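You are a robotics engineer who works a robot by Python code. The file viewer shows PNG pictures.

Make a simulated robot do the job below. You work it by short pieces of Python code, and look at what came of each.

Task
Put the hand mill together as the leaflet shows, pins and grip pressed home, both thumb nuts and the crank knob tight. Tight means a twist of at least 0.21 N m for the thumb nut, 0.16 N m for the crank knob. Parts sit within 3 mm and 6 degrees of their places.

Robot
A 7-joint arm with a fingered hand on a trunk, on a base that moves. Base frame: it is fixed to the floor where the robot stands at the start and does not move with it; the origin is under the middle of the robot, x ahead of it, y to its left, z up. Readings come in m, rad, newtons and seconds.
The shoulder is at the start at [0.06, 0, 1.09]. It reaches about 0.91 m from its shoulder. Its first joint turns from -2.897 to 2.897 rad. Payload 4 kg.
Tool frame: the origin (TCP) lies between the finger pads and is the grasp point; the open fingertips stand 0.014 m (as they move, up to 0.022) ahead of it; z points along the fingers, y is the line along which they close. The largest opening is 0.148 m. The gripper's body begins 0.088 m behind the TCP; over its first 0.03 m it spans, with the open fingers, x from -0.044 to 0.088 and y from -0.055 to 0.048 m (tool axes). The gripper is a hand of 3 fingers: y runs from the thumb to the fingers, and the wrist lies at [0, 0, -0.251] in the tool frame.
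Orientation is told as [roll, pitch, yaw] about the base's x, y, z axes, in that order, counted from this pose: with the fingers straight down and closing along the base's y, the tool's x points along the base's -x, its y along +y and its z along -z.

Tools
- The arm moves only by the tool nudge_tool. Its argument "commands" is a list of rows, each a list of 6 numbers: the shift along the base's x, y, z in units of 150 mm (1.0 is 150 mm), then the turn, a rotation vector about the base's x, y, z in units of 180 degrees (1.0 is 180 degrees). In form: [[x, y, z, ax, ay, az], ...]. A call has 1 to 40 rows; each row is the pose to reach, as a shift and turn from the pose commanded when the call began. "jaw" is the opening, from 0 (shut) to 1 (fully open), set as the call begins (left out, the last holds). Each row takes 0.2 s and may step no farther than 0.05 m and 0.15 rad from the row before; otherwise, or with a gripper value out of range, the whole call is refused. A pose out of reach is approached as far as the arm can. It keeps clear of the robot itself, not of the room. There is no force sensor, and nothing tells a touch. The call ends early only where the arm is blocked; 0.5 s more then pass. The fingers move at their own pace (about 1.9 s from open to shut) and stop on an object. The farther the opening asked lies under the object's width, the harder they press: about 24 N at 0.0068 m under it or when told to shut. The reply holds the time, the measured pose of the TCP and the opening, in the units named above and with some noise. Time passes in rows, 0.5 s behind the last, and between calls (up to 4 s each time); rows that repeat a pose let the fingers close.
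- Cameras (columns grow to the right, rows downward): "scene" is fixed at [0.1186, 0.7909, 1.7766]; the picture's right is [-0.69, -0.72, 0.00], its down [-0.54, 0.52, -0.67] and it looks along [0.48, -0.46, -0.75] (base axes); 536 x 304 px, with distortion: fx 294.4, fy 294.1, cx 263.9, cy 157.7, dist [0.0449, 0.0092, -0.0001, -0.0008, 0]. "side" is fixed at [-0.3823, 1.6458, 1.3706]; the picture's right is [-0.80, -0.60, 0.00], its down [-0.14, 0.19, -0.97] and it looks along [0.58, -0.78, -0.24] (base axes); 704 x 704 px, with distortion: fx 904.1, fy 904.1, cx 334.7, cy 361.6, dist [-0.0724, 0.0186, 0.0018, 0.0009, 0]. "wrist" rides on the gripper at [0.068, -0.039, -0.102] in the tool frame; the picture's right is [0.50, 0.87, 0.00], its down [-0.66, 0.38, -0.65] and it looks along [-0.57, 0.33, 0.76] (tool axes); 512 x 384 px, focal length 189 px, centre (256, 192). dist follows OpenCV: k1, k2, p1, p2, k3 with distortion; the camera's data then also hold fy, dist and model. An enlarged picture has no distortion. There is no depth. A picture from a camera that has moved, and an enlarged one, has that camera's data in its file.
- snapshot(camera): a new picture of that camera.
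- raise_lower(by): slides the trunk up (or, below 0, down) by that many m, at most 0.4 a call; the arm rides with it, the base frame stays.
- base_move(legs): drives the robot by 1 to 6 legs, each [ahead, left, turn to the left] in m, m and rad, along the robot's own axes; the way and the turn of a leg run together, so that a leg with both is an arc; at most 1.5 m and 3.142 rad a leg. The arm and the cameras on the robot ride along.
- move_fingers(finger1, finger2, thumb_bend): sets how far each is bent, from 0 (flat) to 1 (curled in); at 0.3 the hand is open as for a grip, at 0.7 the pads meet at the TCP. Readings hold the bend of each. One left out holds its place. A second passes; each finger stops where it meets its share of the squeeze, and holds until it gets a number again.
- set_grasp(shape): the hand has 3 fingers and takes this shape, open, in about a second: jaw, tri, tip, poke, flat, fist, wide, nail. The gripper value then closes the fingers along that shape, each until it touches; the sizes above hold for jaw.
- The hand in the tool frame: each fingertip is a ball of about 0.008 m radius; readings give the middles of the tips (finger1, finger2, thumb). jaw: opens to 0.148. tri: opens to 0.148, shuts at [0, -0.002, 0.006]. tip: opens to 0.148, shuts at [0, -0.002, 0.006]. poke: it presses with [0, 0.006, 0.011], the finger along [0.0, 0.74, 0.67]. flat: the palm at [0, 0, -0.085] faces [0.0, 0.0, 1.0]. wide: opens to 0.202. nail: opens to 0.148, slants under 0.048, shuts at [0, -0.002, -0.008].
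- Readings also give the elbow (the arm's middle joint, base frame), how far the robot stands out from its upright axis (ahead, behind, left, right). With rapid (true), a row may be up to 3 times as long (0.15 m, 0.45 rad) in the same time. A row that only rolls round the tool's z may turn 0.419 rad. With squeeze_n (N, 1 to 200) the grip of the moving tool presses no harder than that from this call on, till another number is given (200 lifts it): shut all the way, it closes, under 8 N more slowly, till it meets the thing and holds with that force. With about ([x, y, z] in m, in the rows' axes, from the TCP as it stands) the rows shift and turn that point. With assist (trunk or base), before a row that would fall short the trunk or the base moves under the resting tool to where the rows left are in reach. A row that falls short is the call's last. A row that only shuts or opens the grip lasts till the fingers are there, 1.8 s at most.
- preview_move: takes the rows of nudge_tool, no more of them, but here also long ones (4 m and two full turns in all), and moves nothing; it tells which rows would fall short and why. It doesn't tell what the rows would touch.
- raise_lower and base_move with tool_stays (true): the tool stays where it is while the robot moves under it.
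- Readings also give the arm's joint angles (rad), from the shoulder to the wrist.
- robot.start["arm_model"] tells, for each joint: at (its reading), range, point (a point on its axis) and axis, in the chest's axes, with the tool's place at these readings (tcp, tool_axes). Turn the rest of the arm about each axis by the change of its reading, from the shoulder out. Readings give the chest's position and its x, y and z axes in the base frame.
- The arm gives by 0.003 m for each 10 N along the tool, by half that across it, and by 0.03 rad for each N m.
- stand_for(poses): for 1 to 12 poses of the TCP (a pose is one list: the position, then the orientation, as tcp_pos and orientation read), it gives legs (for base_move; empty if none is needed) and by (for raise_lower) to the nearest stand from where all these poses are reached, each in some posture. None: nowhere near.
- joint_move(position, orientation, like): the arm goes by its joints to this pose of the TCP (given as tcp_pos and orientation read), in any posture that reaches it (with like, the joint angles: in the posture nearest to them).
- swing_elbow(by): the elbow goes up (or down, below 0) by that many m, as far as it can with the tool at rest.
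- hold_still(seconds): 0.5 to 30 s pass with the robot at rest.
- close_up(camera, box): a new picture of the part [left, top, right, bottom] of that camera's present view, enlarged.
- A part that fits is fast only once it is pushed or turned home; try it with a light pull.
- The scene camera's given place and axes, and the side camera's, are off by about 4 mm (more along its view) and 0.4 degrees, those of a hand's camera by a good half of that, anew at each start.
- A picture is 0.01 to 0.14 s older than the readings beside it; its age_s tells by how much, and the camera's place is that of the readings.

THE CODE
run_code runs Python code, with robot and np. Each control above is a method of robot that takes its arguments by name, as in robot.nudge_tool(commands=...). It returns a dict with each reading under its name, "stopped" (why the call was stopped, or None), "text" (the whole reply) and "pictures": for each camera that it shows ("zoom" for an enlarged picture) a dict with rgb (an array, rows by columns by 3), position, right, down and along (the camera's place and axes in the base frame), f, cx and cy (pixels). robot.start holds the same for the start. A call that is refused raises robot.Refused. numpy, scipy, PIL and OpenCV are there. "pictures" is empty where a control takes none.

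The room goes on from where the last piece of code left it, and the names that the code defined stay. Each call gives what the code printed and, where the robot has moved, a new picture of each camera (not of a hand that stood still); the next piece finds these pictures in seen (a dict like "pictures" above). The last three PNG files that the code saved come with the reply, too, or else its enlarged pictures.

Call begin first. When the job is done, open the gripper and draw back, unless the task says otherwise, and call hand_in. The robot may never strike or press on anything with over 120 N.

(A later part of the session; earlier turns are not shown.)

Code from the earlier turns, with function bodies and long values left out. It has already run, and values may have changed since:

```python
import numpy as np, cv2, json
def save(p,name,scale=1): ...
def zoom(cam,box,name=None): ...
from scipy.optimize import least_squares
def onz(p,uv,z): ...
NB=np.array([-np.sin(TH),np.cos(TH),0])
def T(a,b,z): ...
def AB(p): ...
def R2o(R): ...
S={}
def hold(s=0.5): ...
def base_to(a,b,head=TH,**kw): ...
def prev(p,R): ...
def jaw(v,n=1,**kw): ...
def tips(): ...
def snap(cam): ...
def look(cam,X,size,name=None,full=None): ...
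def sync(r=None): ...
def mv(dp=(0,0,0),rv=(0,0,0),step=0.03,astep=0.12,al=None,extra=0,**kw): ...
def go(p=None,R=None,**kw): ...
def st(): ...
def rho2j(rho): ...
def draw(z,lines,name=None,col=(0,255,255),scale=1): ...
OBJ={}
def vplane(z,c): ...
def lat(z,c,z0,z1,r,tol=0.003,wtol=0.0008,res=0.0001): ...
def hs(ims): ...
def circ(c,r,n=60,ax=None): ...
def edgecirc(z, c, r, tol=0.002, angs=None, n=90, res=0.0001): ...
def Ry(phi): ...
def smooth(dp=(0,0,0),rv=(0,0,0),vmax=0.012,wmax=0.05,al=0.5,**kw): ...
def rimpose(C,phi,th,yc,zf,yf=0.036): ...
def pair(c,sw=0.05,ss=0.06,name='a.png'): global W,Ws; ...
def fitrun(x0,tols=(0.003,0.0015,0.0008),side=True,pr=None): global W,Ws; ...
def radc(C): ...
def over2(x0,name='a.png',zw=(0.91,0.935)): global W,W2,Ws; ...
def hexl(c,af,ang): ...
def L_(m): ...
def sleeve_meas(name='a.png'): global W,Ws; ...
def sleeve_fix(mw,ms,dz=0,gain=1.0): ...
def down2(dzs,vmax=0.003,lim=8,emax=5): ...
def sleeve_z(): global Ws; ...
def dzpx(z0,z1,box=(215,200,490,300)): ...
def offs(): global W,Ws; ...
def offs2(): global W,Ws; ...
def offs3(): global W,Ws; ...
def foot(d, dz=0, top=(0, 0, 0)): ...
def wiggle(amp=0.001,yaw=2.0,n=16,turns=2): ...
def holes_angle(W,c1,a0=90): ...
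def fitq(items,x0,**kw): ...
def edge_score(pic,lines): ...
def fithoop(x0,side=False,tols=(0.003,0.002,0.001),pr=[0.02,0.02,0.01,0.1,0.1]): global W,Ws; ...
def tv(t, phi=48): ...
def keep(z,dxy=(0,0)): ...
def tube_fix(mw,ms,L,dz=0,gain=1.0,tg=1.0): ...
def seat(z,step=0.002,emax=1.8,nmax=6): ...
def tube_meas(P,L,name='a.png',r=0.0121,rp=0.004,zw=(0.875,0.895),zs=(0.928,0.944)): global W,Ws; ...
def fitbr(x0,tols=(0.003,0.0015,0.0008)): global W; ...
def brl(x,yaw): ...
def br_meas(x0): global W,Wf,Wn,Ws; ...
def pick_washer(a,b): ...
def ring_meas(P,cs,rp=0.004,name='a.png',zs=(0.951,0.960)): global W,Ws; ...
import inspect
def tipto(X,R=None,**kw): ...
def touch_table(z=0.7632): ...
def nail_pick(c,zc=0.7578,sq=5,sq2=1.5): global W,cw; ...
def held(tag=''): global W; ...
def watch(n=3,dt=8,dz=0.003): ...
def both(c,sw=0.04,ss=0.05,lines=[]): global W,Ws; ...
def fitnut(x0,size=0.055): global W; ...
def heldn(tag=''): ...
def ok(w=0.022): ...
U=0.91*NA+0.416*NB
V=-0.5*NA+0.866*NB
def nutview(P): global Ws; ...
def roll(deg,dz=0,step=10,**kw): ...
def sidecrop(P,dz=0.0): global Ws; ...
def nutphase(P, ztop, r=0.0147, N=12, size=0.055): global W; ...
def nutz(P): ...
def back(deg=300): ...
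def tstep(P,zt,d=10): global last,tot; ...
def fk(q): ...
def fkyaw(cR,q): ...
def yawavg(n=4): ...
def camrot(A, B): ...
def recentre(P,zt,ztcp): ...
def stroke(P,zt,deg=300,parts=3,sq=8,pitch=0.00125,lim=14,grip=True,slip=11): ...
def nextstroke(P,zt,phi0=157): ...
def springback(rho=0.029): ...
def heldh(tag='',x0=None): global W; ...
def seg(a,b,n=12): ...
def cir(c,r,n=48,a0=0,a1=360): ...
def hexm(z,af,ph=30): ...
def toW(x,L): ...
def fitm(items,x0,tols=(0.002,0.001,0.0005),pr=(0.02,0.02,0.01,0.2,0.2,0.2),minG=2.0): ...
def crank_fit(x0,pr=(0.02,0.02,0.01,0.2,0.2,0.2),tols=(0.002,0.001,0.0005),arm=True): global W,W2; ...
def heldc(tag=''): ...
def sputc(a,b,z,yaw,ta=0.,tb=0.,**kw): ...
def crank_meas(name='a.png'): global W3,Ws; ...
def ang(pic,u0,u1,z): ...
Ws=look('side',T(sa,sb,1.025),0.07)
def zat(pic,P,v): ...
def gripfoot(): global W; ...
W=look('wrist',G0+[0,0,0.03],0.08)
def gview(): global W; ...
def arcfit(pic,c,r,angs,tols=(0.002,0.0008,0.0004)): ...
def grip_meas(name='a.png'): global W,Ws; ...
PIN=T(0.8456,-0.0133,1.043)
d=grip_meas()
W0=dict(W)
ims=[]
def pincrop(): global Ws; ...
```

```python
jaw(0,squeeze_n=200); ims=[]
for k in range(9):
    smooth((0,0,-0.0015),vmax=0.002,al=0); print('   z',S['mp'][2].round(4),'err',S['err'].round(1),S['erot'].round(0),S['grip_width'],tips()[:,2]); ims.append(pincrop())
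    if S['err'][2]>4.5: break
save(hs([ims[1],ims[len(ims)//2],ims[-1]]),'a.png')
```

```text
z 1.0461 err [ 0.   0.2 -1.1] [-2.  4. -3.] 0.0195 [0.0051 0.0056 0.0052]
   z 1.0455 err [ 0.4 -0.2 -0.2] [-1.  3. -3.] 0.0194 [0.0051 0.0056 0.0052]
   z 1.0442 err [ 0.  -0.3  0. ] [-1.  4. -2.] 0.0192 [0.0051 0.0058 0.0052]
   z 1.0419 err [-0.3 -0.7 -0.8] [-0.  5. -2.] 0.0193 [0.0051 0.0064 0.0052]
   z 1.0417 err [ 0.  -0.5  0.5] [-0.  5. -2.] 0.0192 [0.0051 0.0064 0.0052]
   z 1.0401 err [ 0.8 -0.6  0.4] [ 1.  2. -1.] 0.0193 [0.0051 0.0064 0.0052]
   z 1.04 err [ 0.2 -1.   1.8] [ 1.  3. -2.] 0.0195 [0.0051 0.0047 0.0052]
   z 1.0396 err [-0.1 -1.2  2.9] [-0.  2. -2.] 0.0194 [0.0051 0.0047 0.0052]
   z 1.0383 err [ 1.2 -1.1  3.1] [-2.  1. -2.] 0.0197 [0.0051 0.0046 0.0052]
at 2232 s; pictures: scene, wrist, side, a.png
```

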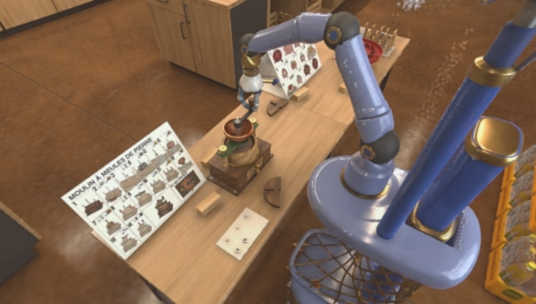

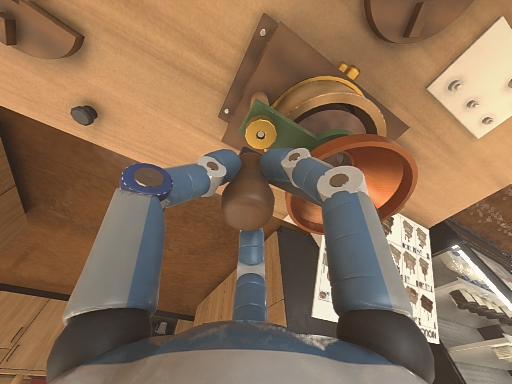

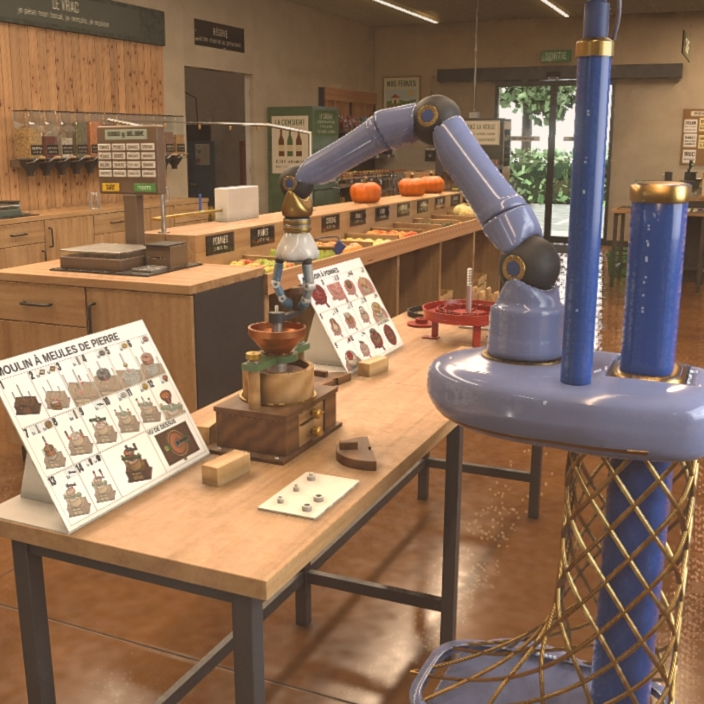

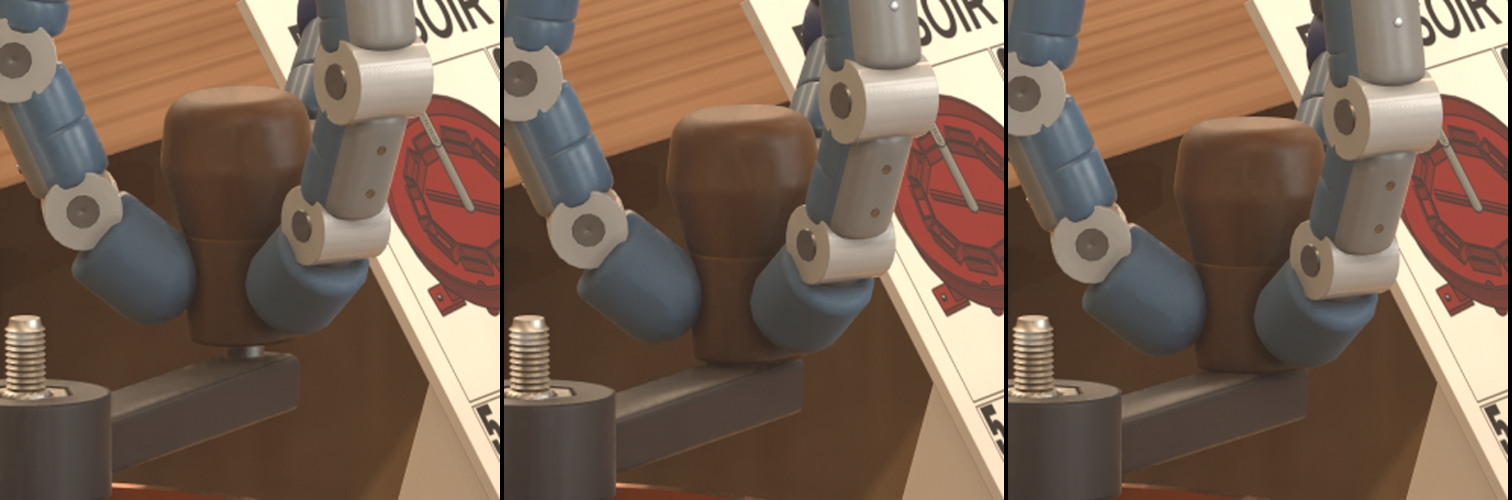

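```python
def joint():
    global Ws
    Ws=look('side',np.r_[PIN[:2],1.024],0.04); return cv2.resize(np.asarray(draw(Ws,[])),(1056,1056),interpolation=cv2.INTER_CUBIC)[330:730,300:800]
ims=[joint()]
for k in range(4):
    smooth((0,0,-0.0013),vmax=0.002,al=0); print('   z',S['mp'][2].round(4),'err',S['err'].round(1),S['erot'].round(0),S['grip_width'],tips()[:,2]); ims.append(joint())
    if S['err'][2]>6: break
save(hs([ims[0],ims[len(ims)//2],ims[-1]]),'a.png'); Ws=look('side',T(0.843,0.04,1.03),0.14,'b.png')
```

```text
z 1.0381 err [ 1.1 -1.1  4.2] [-2.  0. -2.] 0.02 [0.0055 0.0046 0.0052]
   z 1.0378 err [-0.3 -1.   5.2] [-1.  0. -2.] 0.02 [0.0055 0.0046 0.0052]
   z 1.0376 err [-0.  -1.   6.3] [-2. -2. -2.] 0.02 [0.0055 0.0046 0.0052]
at 2236 s; pictures: scene, wrist, side, a.png, b.png
```

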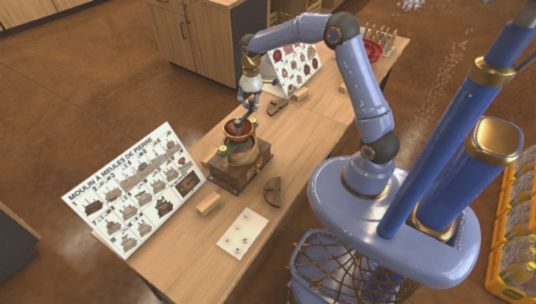

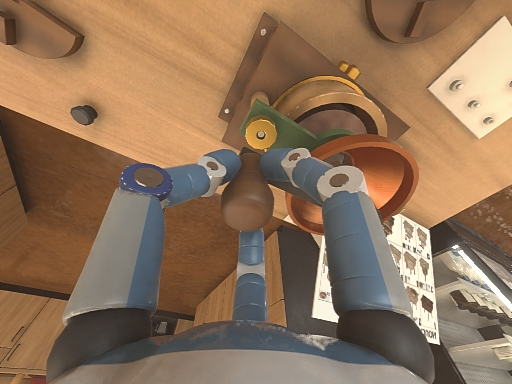

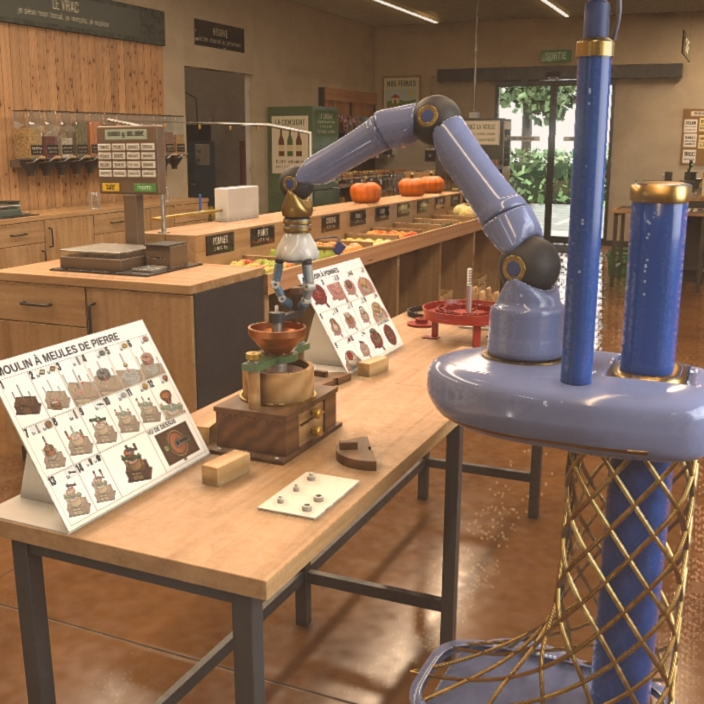

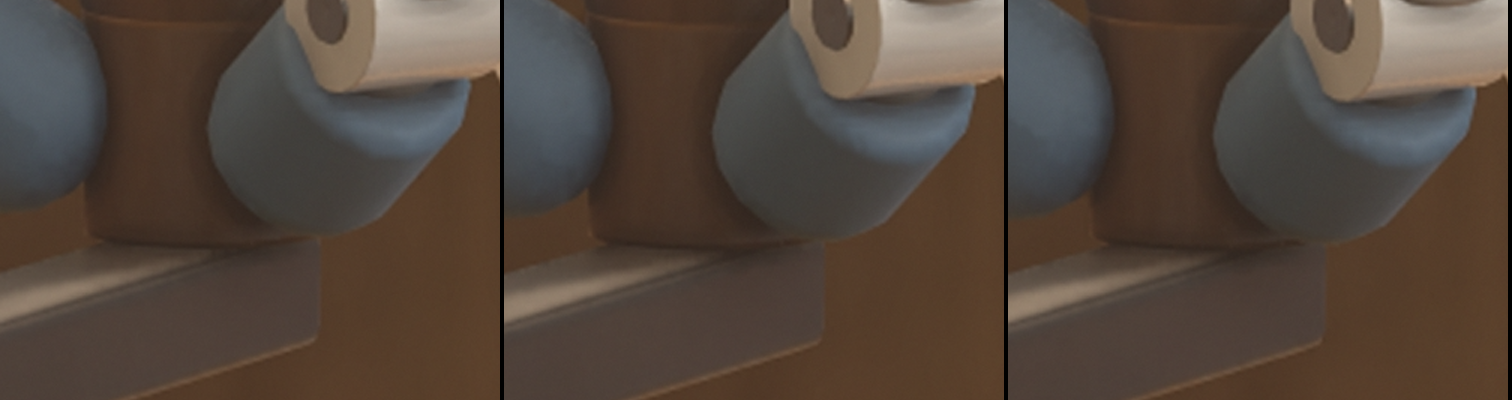

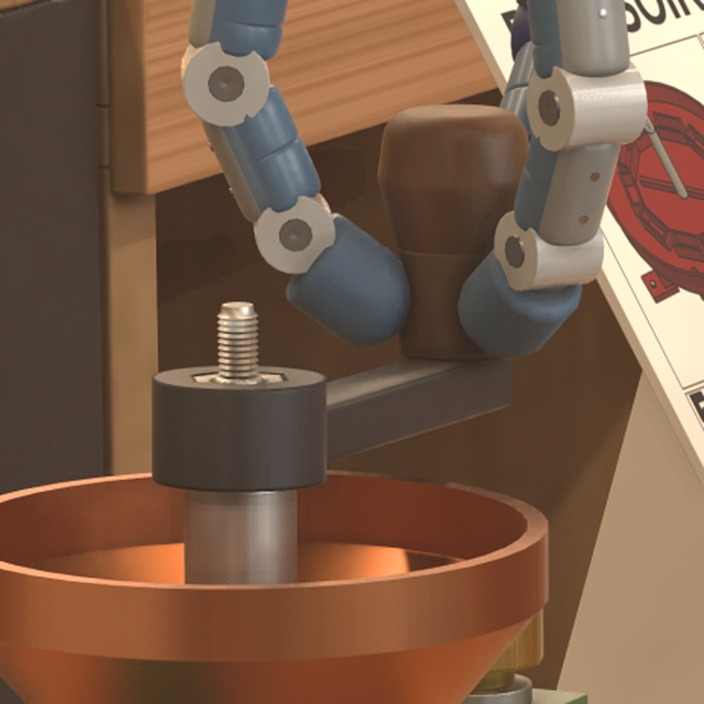

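```python
smooth((0,0,0.009),vmax=0.003,al=0); ims=[joint()]; print('   z',S['mp'][2].round(4),'err',S['err'].round(1))
for k in range(3):
    smooth((0,0,0.002),vmax=0.002,al=0); print('   z',S['mp'][2].round(4),'err',S['err'].round(1),S['erot'].round(0),S['grip_width']); ims.append(joint())
    if S['err'][2]<-1.5: break
save(hs([ims[0],ims[-2],ims[-1]]),'a.png'); Ws=look('side',T(0.843,0.04,1.03),0.14,'b.png')
```

```text
z 1.0398 err [ 1.3  0.2 -0.5]
   z 1.0406 err [ 0.1  0.4 -1.7] [ 1.  5. -0.] 0.02
at 2239 s; pictures: scene, wrist, side, a.png, b.png
```

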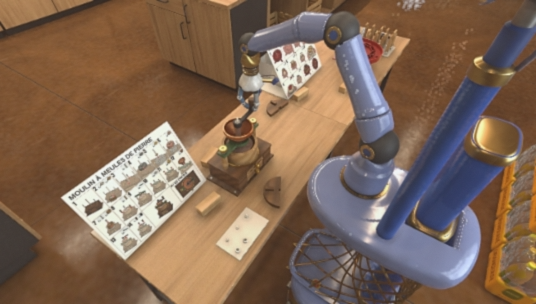

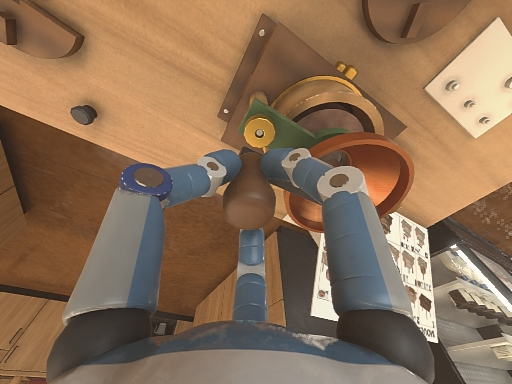

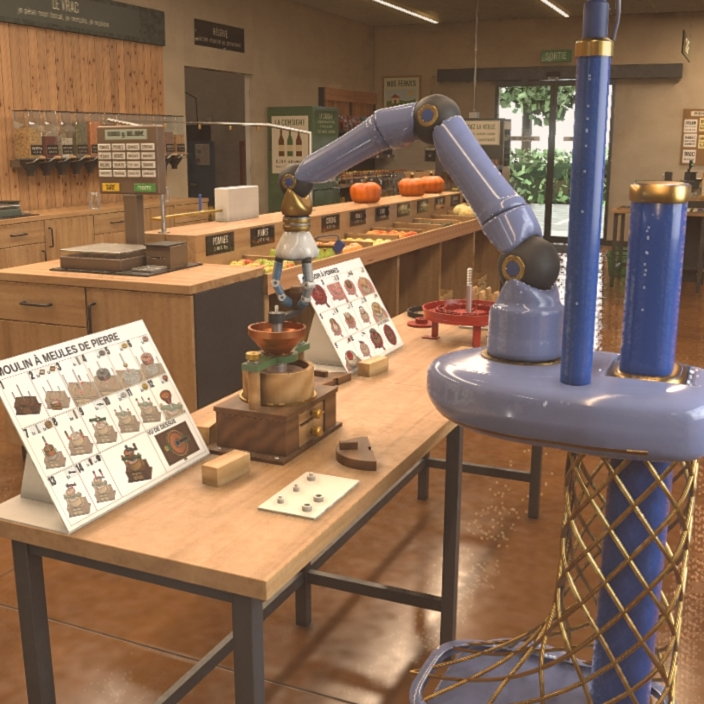

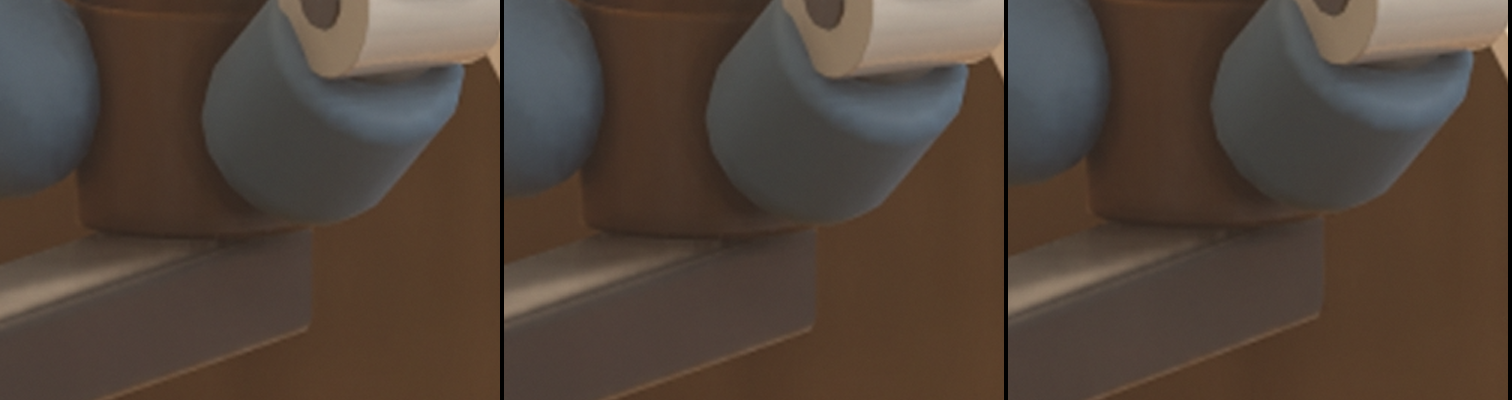

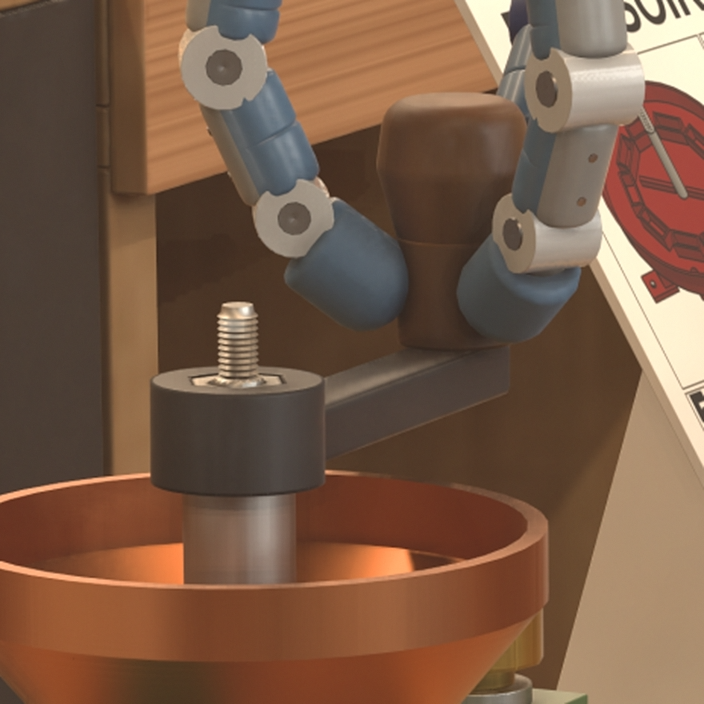

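```python
ims=[]
for k in range(3):
    smooth((0,0,0.0017),vmax=0.002,al=0); print('   z',S['mp'][2].round(4),'err',S['err'].round(1),S['erot'].round(0),S['grip_width']); ims.append(joint())
    if S['err'][2]<-2.8: break
save(hs(ims),'a.png'); Ws=look('side',T(0.843,0.04,1.03),0.14,'b.png')
```

```text
z 1.0424 err [ 0.1  0.2 -1.6] [-1.  3.  0.] 0.0195
   z 1.046 err [0.4 0.8 0.3] [-1.  4. -0.] 0.0193
   z 1.0458 err [ 0.8  0.5 -1.6] [-1.  4.  1.] 0.0192
at 2243 s; pictures: scene, wrist, side, a.png, b.png
```

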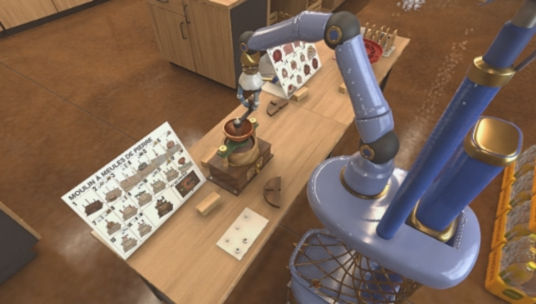

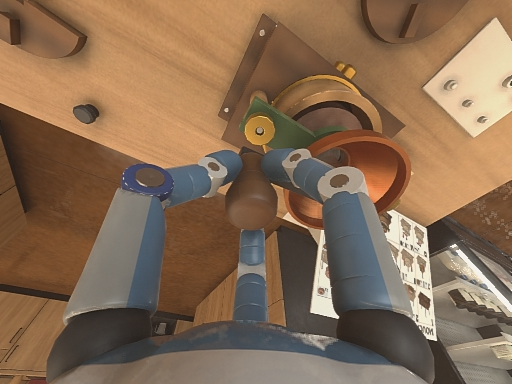

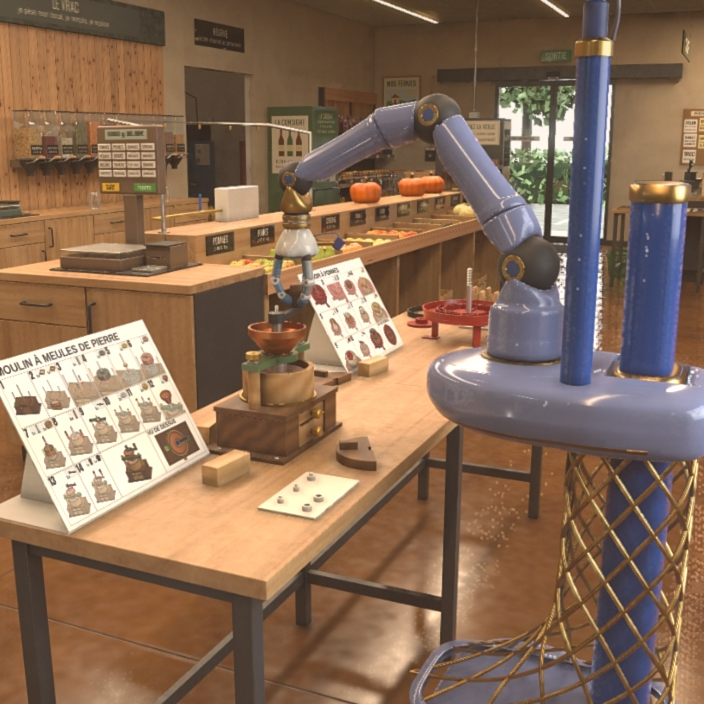

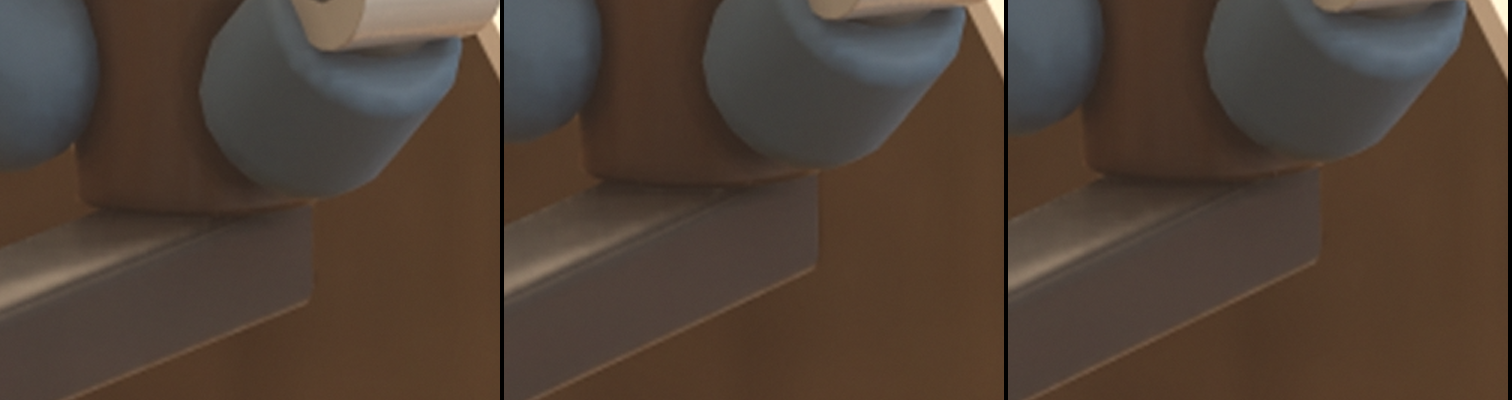

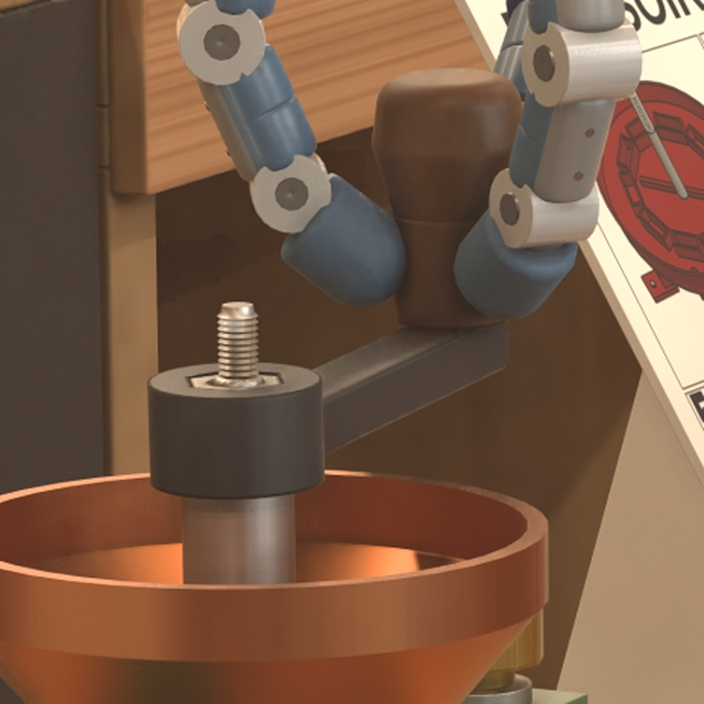

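```python
smooth((0,0,1.0385-S['cp'][2]),vmax=0.002,al=0); st(); smooth((0,0,0.0015),al=0); jaw(rho2j(0.032),squeeze_n=200); hold(); smooth((0,0,0.06),vmax=0.012,al=0.7)
Ws=look('side',np.r_[PIN[:2],1.04],0.08); P=T(0.8458,-0.0135,1.0223)
ms=lat(Ws,P,1.026,1.040,0.012,tol=0.003,wtol=0.0005); print(ms['off'],ms['r'])
P=P+ms['off']*ms['e']
L=[circ(P+[0,0,h],r) for h,r in [(0,0.012),(0.022,0.012)]]
im=np.asarray(draw(Ws,L)); save(hs([draw(Ws,[]),im]),'a.png'); Wz=look('side',T(0.843,0.04,1.03),0.14,'b.png')
```

```text
t 2245.0 ab [ 0.8445 -0.0133  1.0395] err [-1.  -0.6  1. ] [ 0.  3. -2.] yaw -0.002 w 0.0192 q [0.347, 0.576, 0.323, 1.525, -0.199, 1.077, -1.543]
-0.001556348181614156 0.01207939867100792
at 2250 s; pictures: scene, wrist, side, a.png, b.png
```

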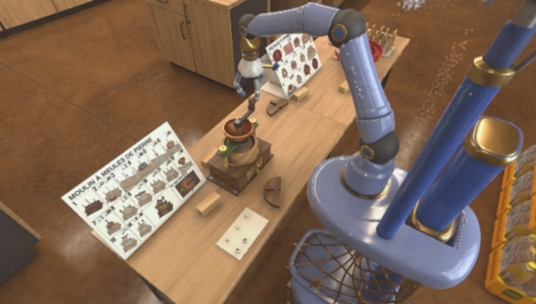

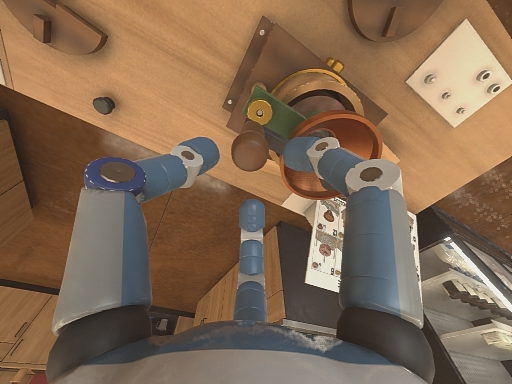

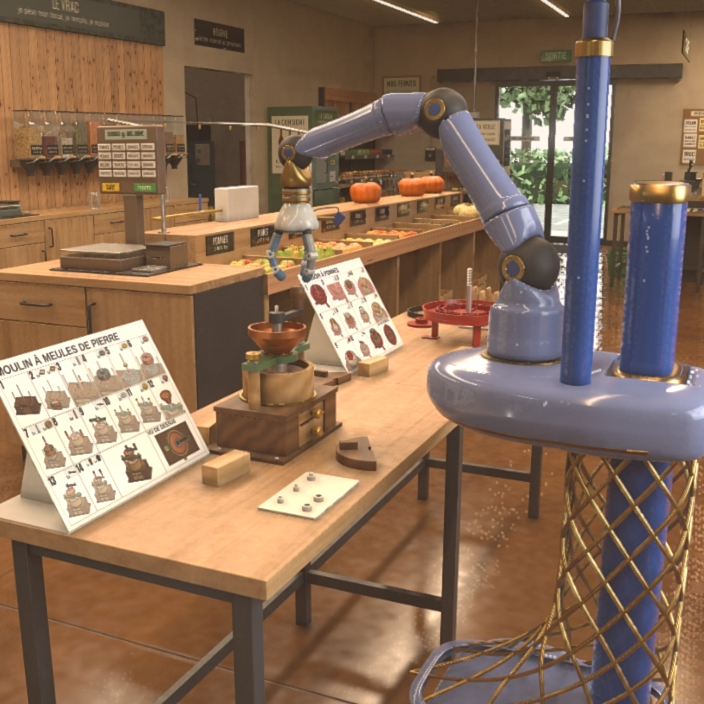

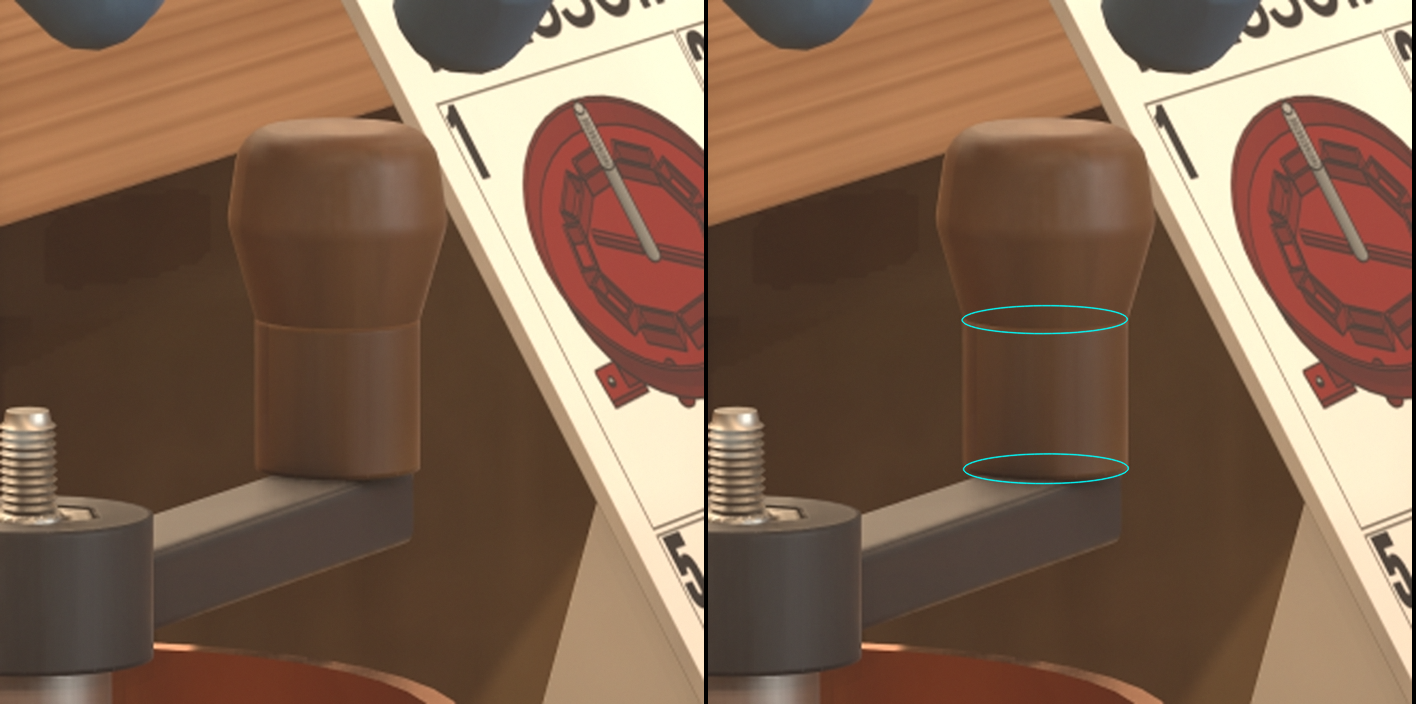

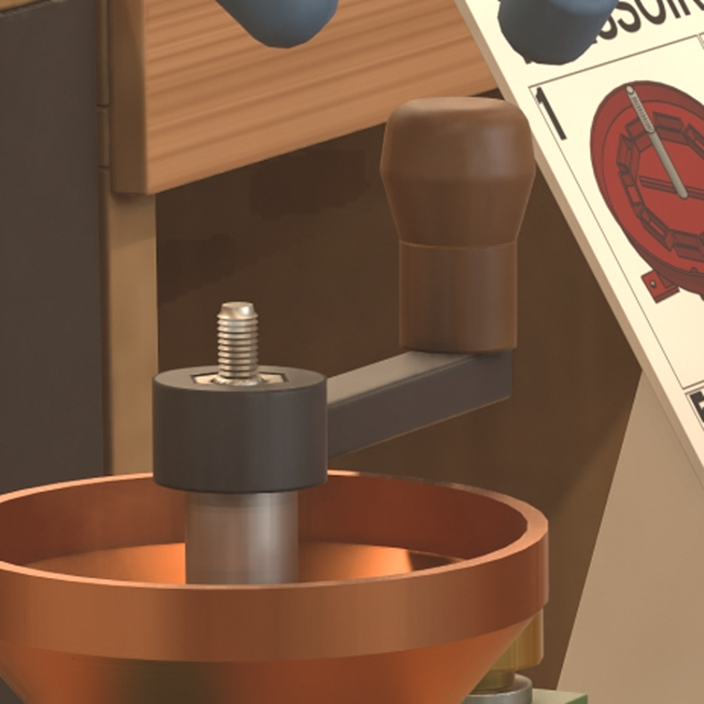

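```python
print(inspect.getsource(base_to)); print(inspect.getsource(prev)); 
print({k:S[k] for k in S if k not in ('pictures','text','R','mR','cR') and ('stand' in k or 'out' in k or 'base' in k or 'chest' in k)})
print(hold()['text'])
KN=T(1.0429,-0.2668,0.785)
for phi in (0,60):
    r=robot.stand_for(poses=[[list(map(float,KN)),list(map(float,R2o(Ry(phi))))],[list(map(float,KN+[0,0,0.06])),list(map(float,R2o(Ry(phi))))]]); print(r['text'])
```

```text
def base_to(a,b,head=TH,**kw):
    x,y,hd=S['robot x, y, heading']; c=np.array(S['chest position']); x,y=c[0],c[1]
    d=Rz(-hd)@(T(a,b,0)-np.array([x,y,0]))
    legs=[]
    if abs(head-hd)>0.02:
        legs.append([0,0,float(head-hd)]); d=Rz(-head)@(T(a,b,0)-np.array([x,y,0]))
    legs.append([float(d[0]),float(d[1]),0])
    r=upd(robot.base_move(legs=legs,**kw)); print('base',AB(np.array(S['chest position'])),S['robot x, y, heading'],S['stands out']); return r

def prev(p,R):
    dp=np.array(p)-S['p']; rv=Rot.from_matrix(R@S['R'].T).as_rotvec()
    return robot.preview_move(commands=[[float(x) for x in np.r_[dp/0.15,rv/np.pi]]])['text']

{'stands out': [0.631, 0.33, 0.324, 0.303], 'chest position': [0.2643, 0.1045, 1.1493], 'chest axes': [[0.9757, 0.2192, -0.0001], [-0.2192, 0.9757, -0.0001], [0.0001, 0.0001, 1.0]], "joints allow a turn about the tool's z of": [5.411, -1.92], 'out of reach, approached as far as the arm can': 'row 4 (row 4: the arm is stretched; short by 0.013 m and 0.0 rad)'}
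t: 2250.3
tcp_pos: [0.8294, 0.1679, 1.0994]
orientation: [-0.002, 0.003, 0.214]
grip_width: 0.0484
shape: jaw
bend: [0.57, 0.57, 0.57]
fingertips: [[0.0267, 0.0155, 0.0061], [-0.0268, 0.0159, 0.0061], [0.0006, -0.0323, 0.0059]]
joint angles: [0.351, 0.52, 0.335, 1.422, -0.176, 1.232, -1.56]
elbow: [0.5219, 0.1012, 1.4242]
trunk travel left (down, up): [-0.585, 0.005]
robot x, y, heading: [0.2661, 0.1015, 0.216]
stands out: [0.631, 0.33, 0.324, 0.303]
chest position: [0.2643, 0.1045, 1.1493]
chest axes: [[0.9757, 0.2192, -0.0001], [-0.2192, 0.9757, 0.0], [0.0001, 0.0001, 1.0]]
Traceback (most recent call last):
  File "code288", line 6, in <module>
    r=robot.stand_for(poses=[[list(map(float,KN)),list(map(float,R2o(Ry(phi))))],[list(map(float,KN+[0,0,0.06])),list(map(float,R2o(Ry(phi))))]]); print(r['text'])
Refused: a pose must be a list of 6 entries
at 2250 s; pictures: scene, wrist, side
```

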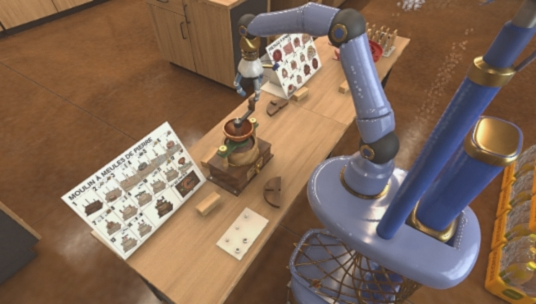

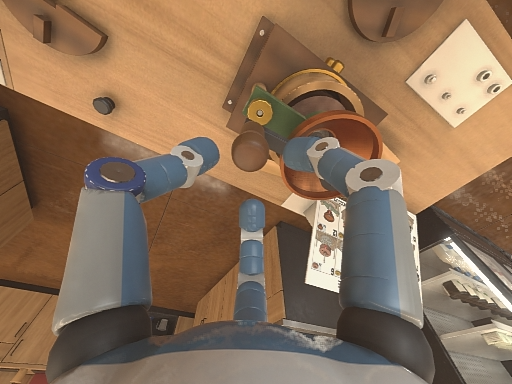

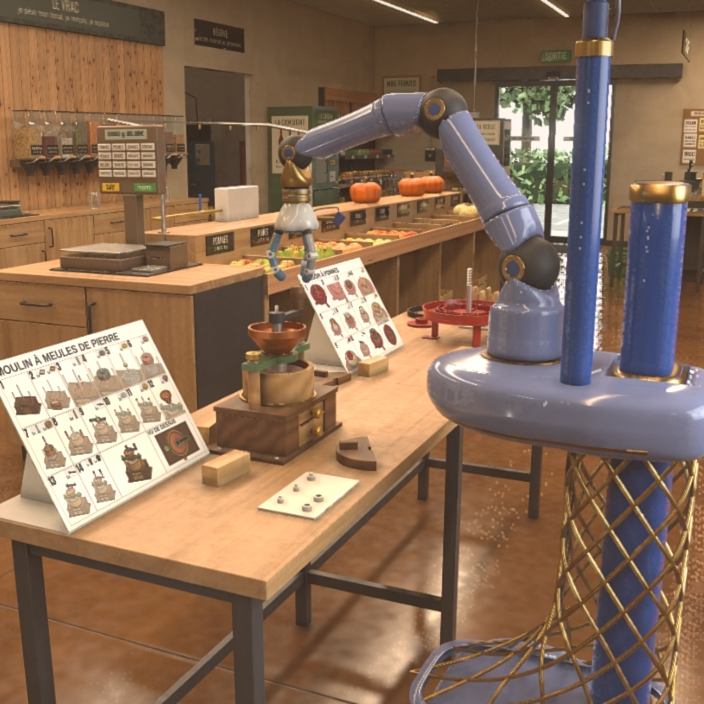

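```python
ps=snap('side'); pc=snap('scene')
z1=zoom('side',[380,380,704,704]); z2=zoom('scene',[250,130,536,304]); save(z1,'a.png'); save(z2,'b.png')
o=R2o(Ry(0)); r=robot.stand_for(poses=[[float(v) for v in np.r_[KN,o]],[float(v) for v in np.r_[KN+[0,0,0.06],o]]]); print(r['text'])
```

```text
legs: [[0.225, -0.15, 0.0]]
by: 0.0
at 2250 s; pictures: scene, wrist, side, a.png, b.png
```

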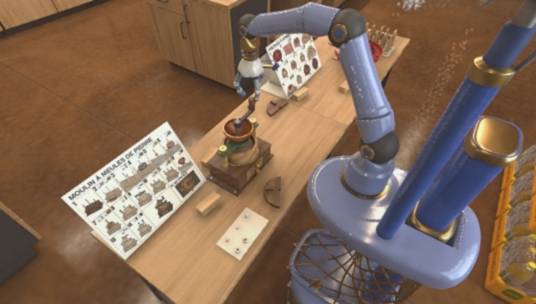

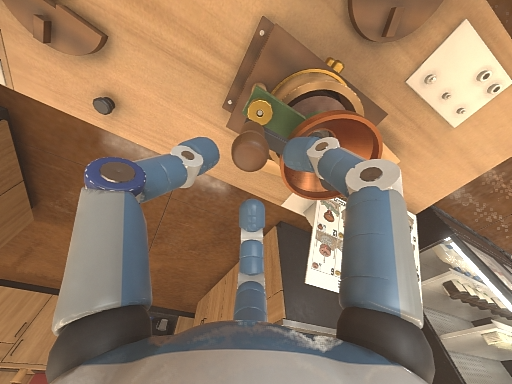

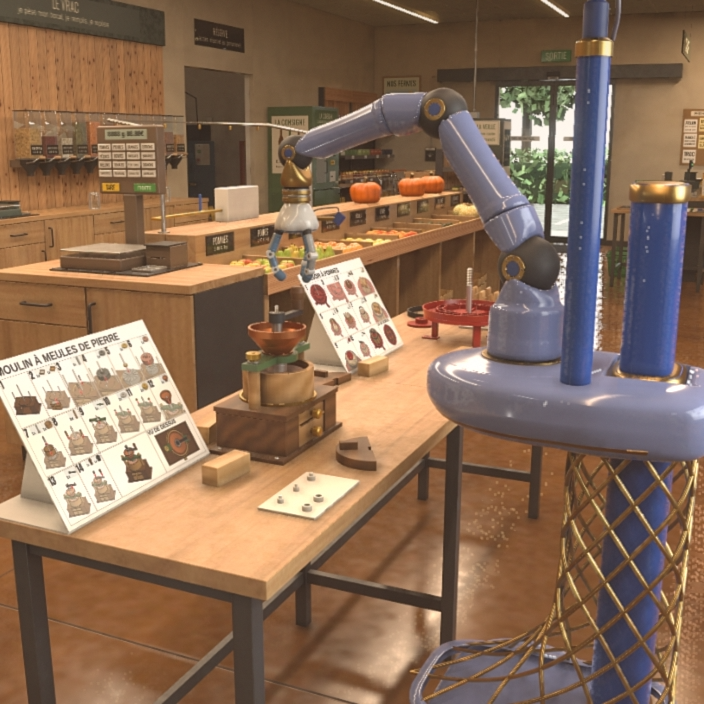

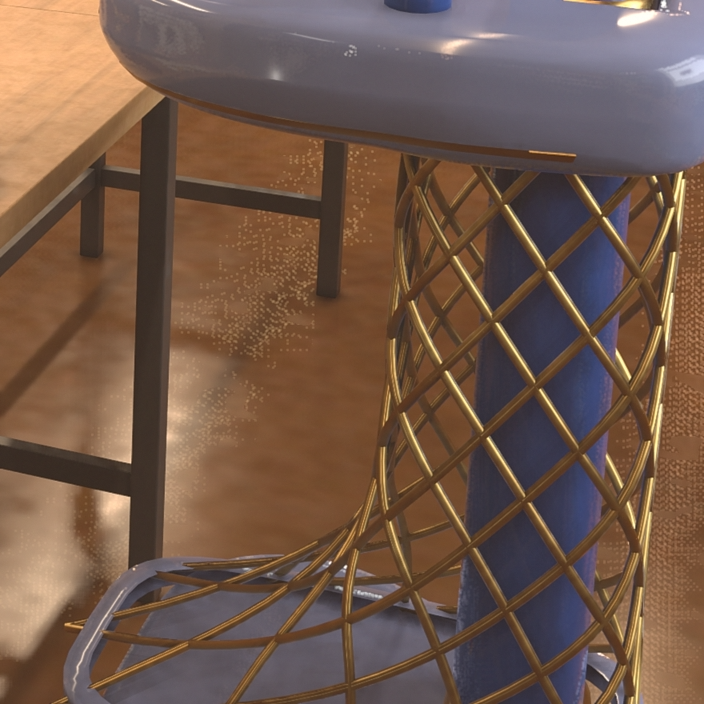

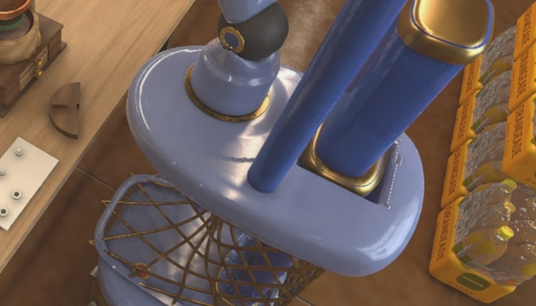

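```python
go(T(0.80,-0.05,1.13),Ry(60)); r=base_to(0.28,-0.06); print(r['stopped']); r=base_to(0.415,-0.06); print(r['stopped']); hold(); sync(); mv((0,0,0.001),al=1); st()
print(prev(KN+[0,0,0.0],Ry(30)))
```

```text
base [ 0.2809 -0.061   1.1497] [0.2863, -0.0001, 0.231] [0.589, 0.33, 0.324, 0.322]
None
base [ 0.4123 -0.0597  1.1502] [0.4152, 0.0297, 0.217] [0.588, 0.33, 0.324, 0.322]
None
t 2256.0 ab [ 0.9316 -0.157   1.1319] err [-0.8 -0.4  0.7] [-0. -0.  0.] yaw -0.525 w 0.0484 q [0.387, 0.36, 0.232, 1.55, -0.087, 1.237, -1.185]
every row is in reach
fingertips at the last pose, as now bent (base frame): [[1.07, -0.008, 0.778], [1.107, -0.047, 0.778], [1.053, -0.06, 0.778]]
at 2256 s; pictures: scene, wrist, side
```

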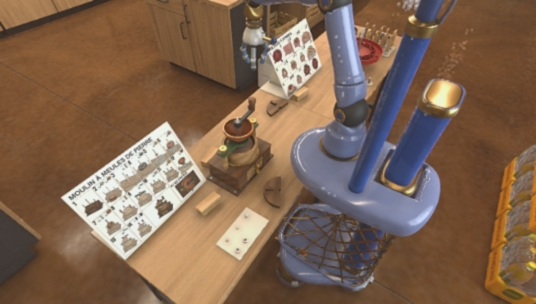

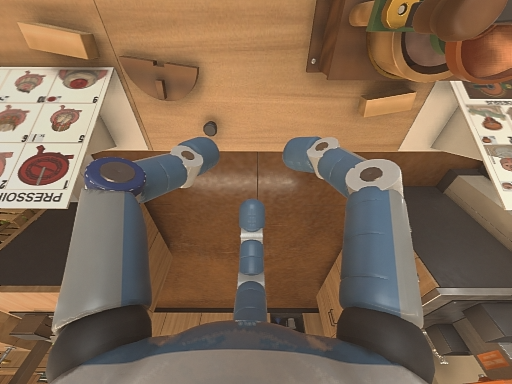

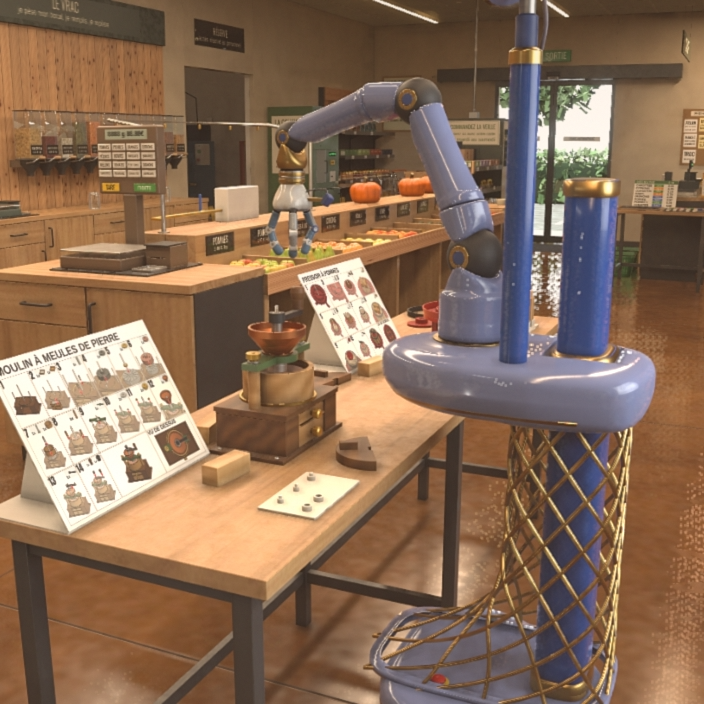

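```python
go(T(1.0,-0.24,0.98),Ry(60)); go(T(1.035,-0.267,0.84),Ry(60)); st(); A=look('wrist',KN-[0,0,0.008],0.06)
go(T(1.03,-0.23,0.84),Ry(-20)); st(); B=look('wrist',KN-[0,0,0.008],0.06); Wc=look('scene',KN,0.1); Ws=look('side',KN,0.1)
save(hs([draw(A,[],scale=1.45),draw(B,[],scale=1.45)]),'a.png'); save(hs([draw(Wc,[],scale=1.4),draw(Ws,[])]),'b.png')
```

```text
t 2259.3 ab [ 1.034  -0.2649  0.8407] err [-1.   2.1  0.7] [ 3.  2. -1.] yaw -0.525 w 0.0484 q [0.433, 1.136, 0.152, 1.096, -0.173, 0.925, -1.306]
t 2262.0 ab [ 1.0296 -0.2319  0.8404] err [-0.4 -1.9  0.4] [-4.  1. -1.] yaw -1.921 w 0.0484 q [0.222, 1.087, -0.141, 1.204, 0.162, 0.86, -0.042]
at 2262 s; pictures: scene, wrist, side, a.png, b.png
```

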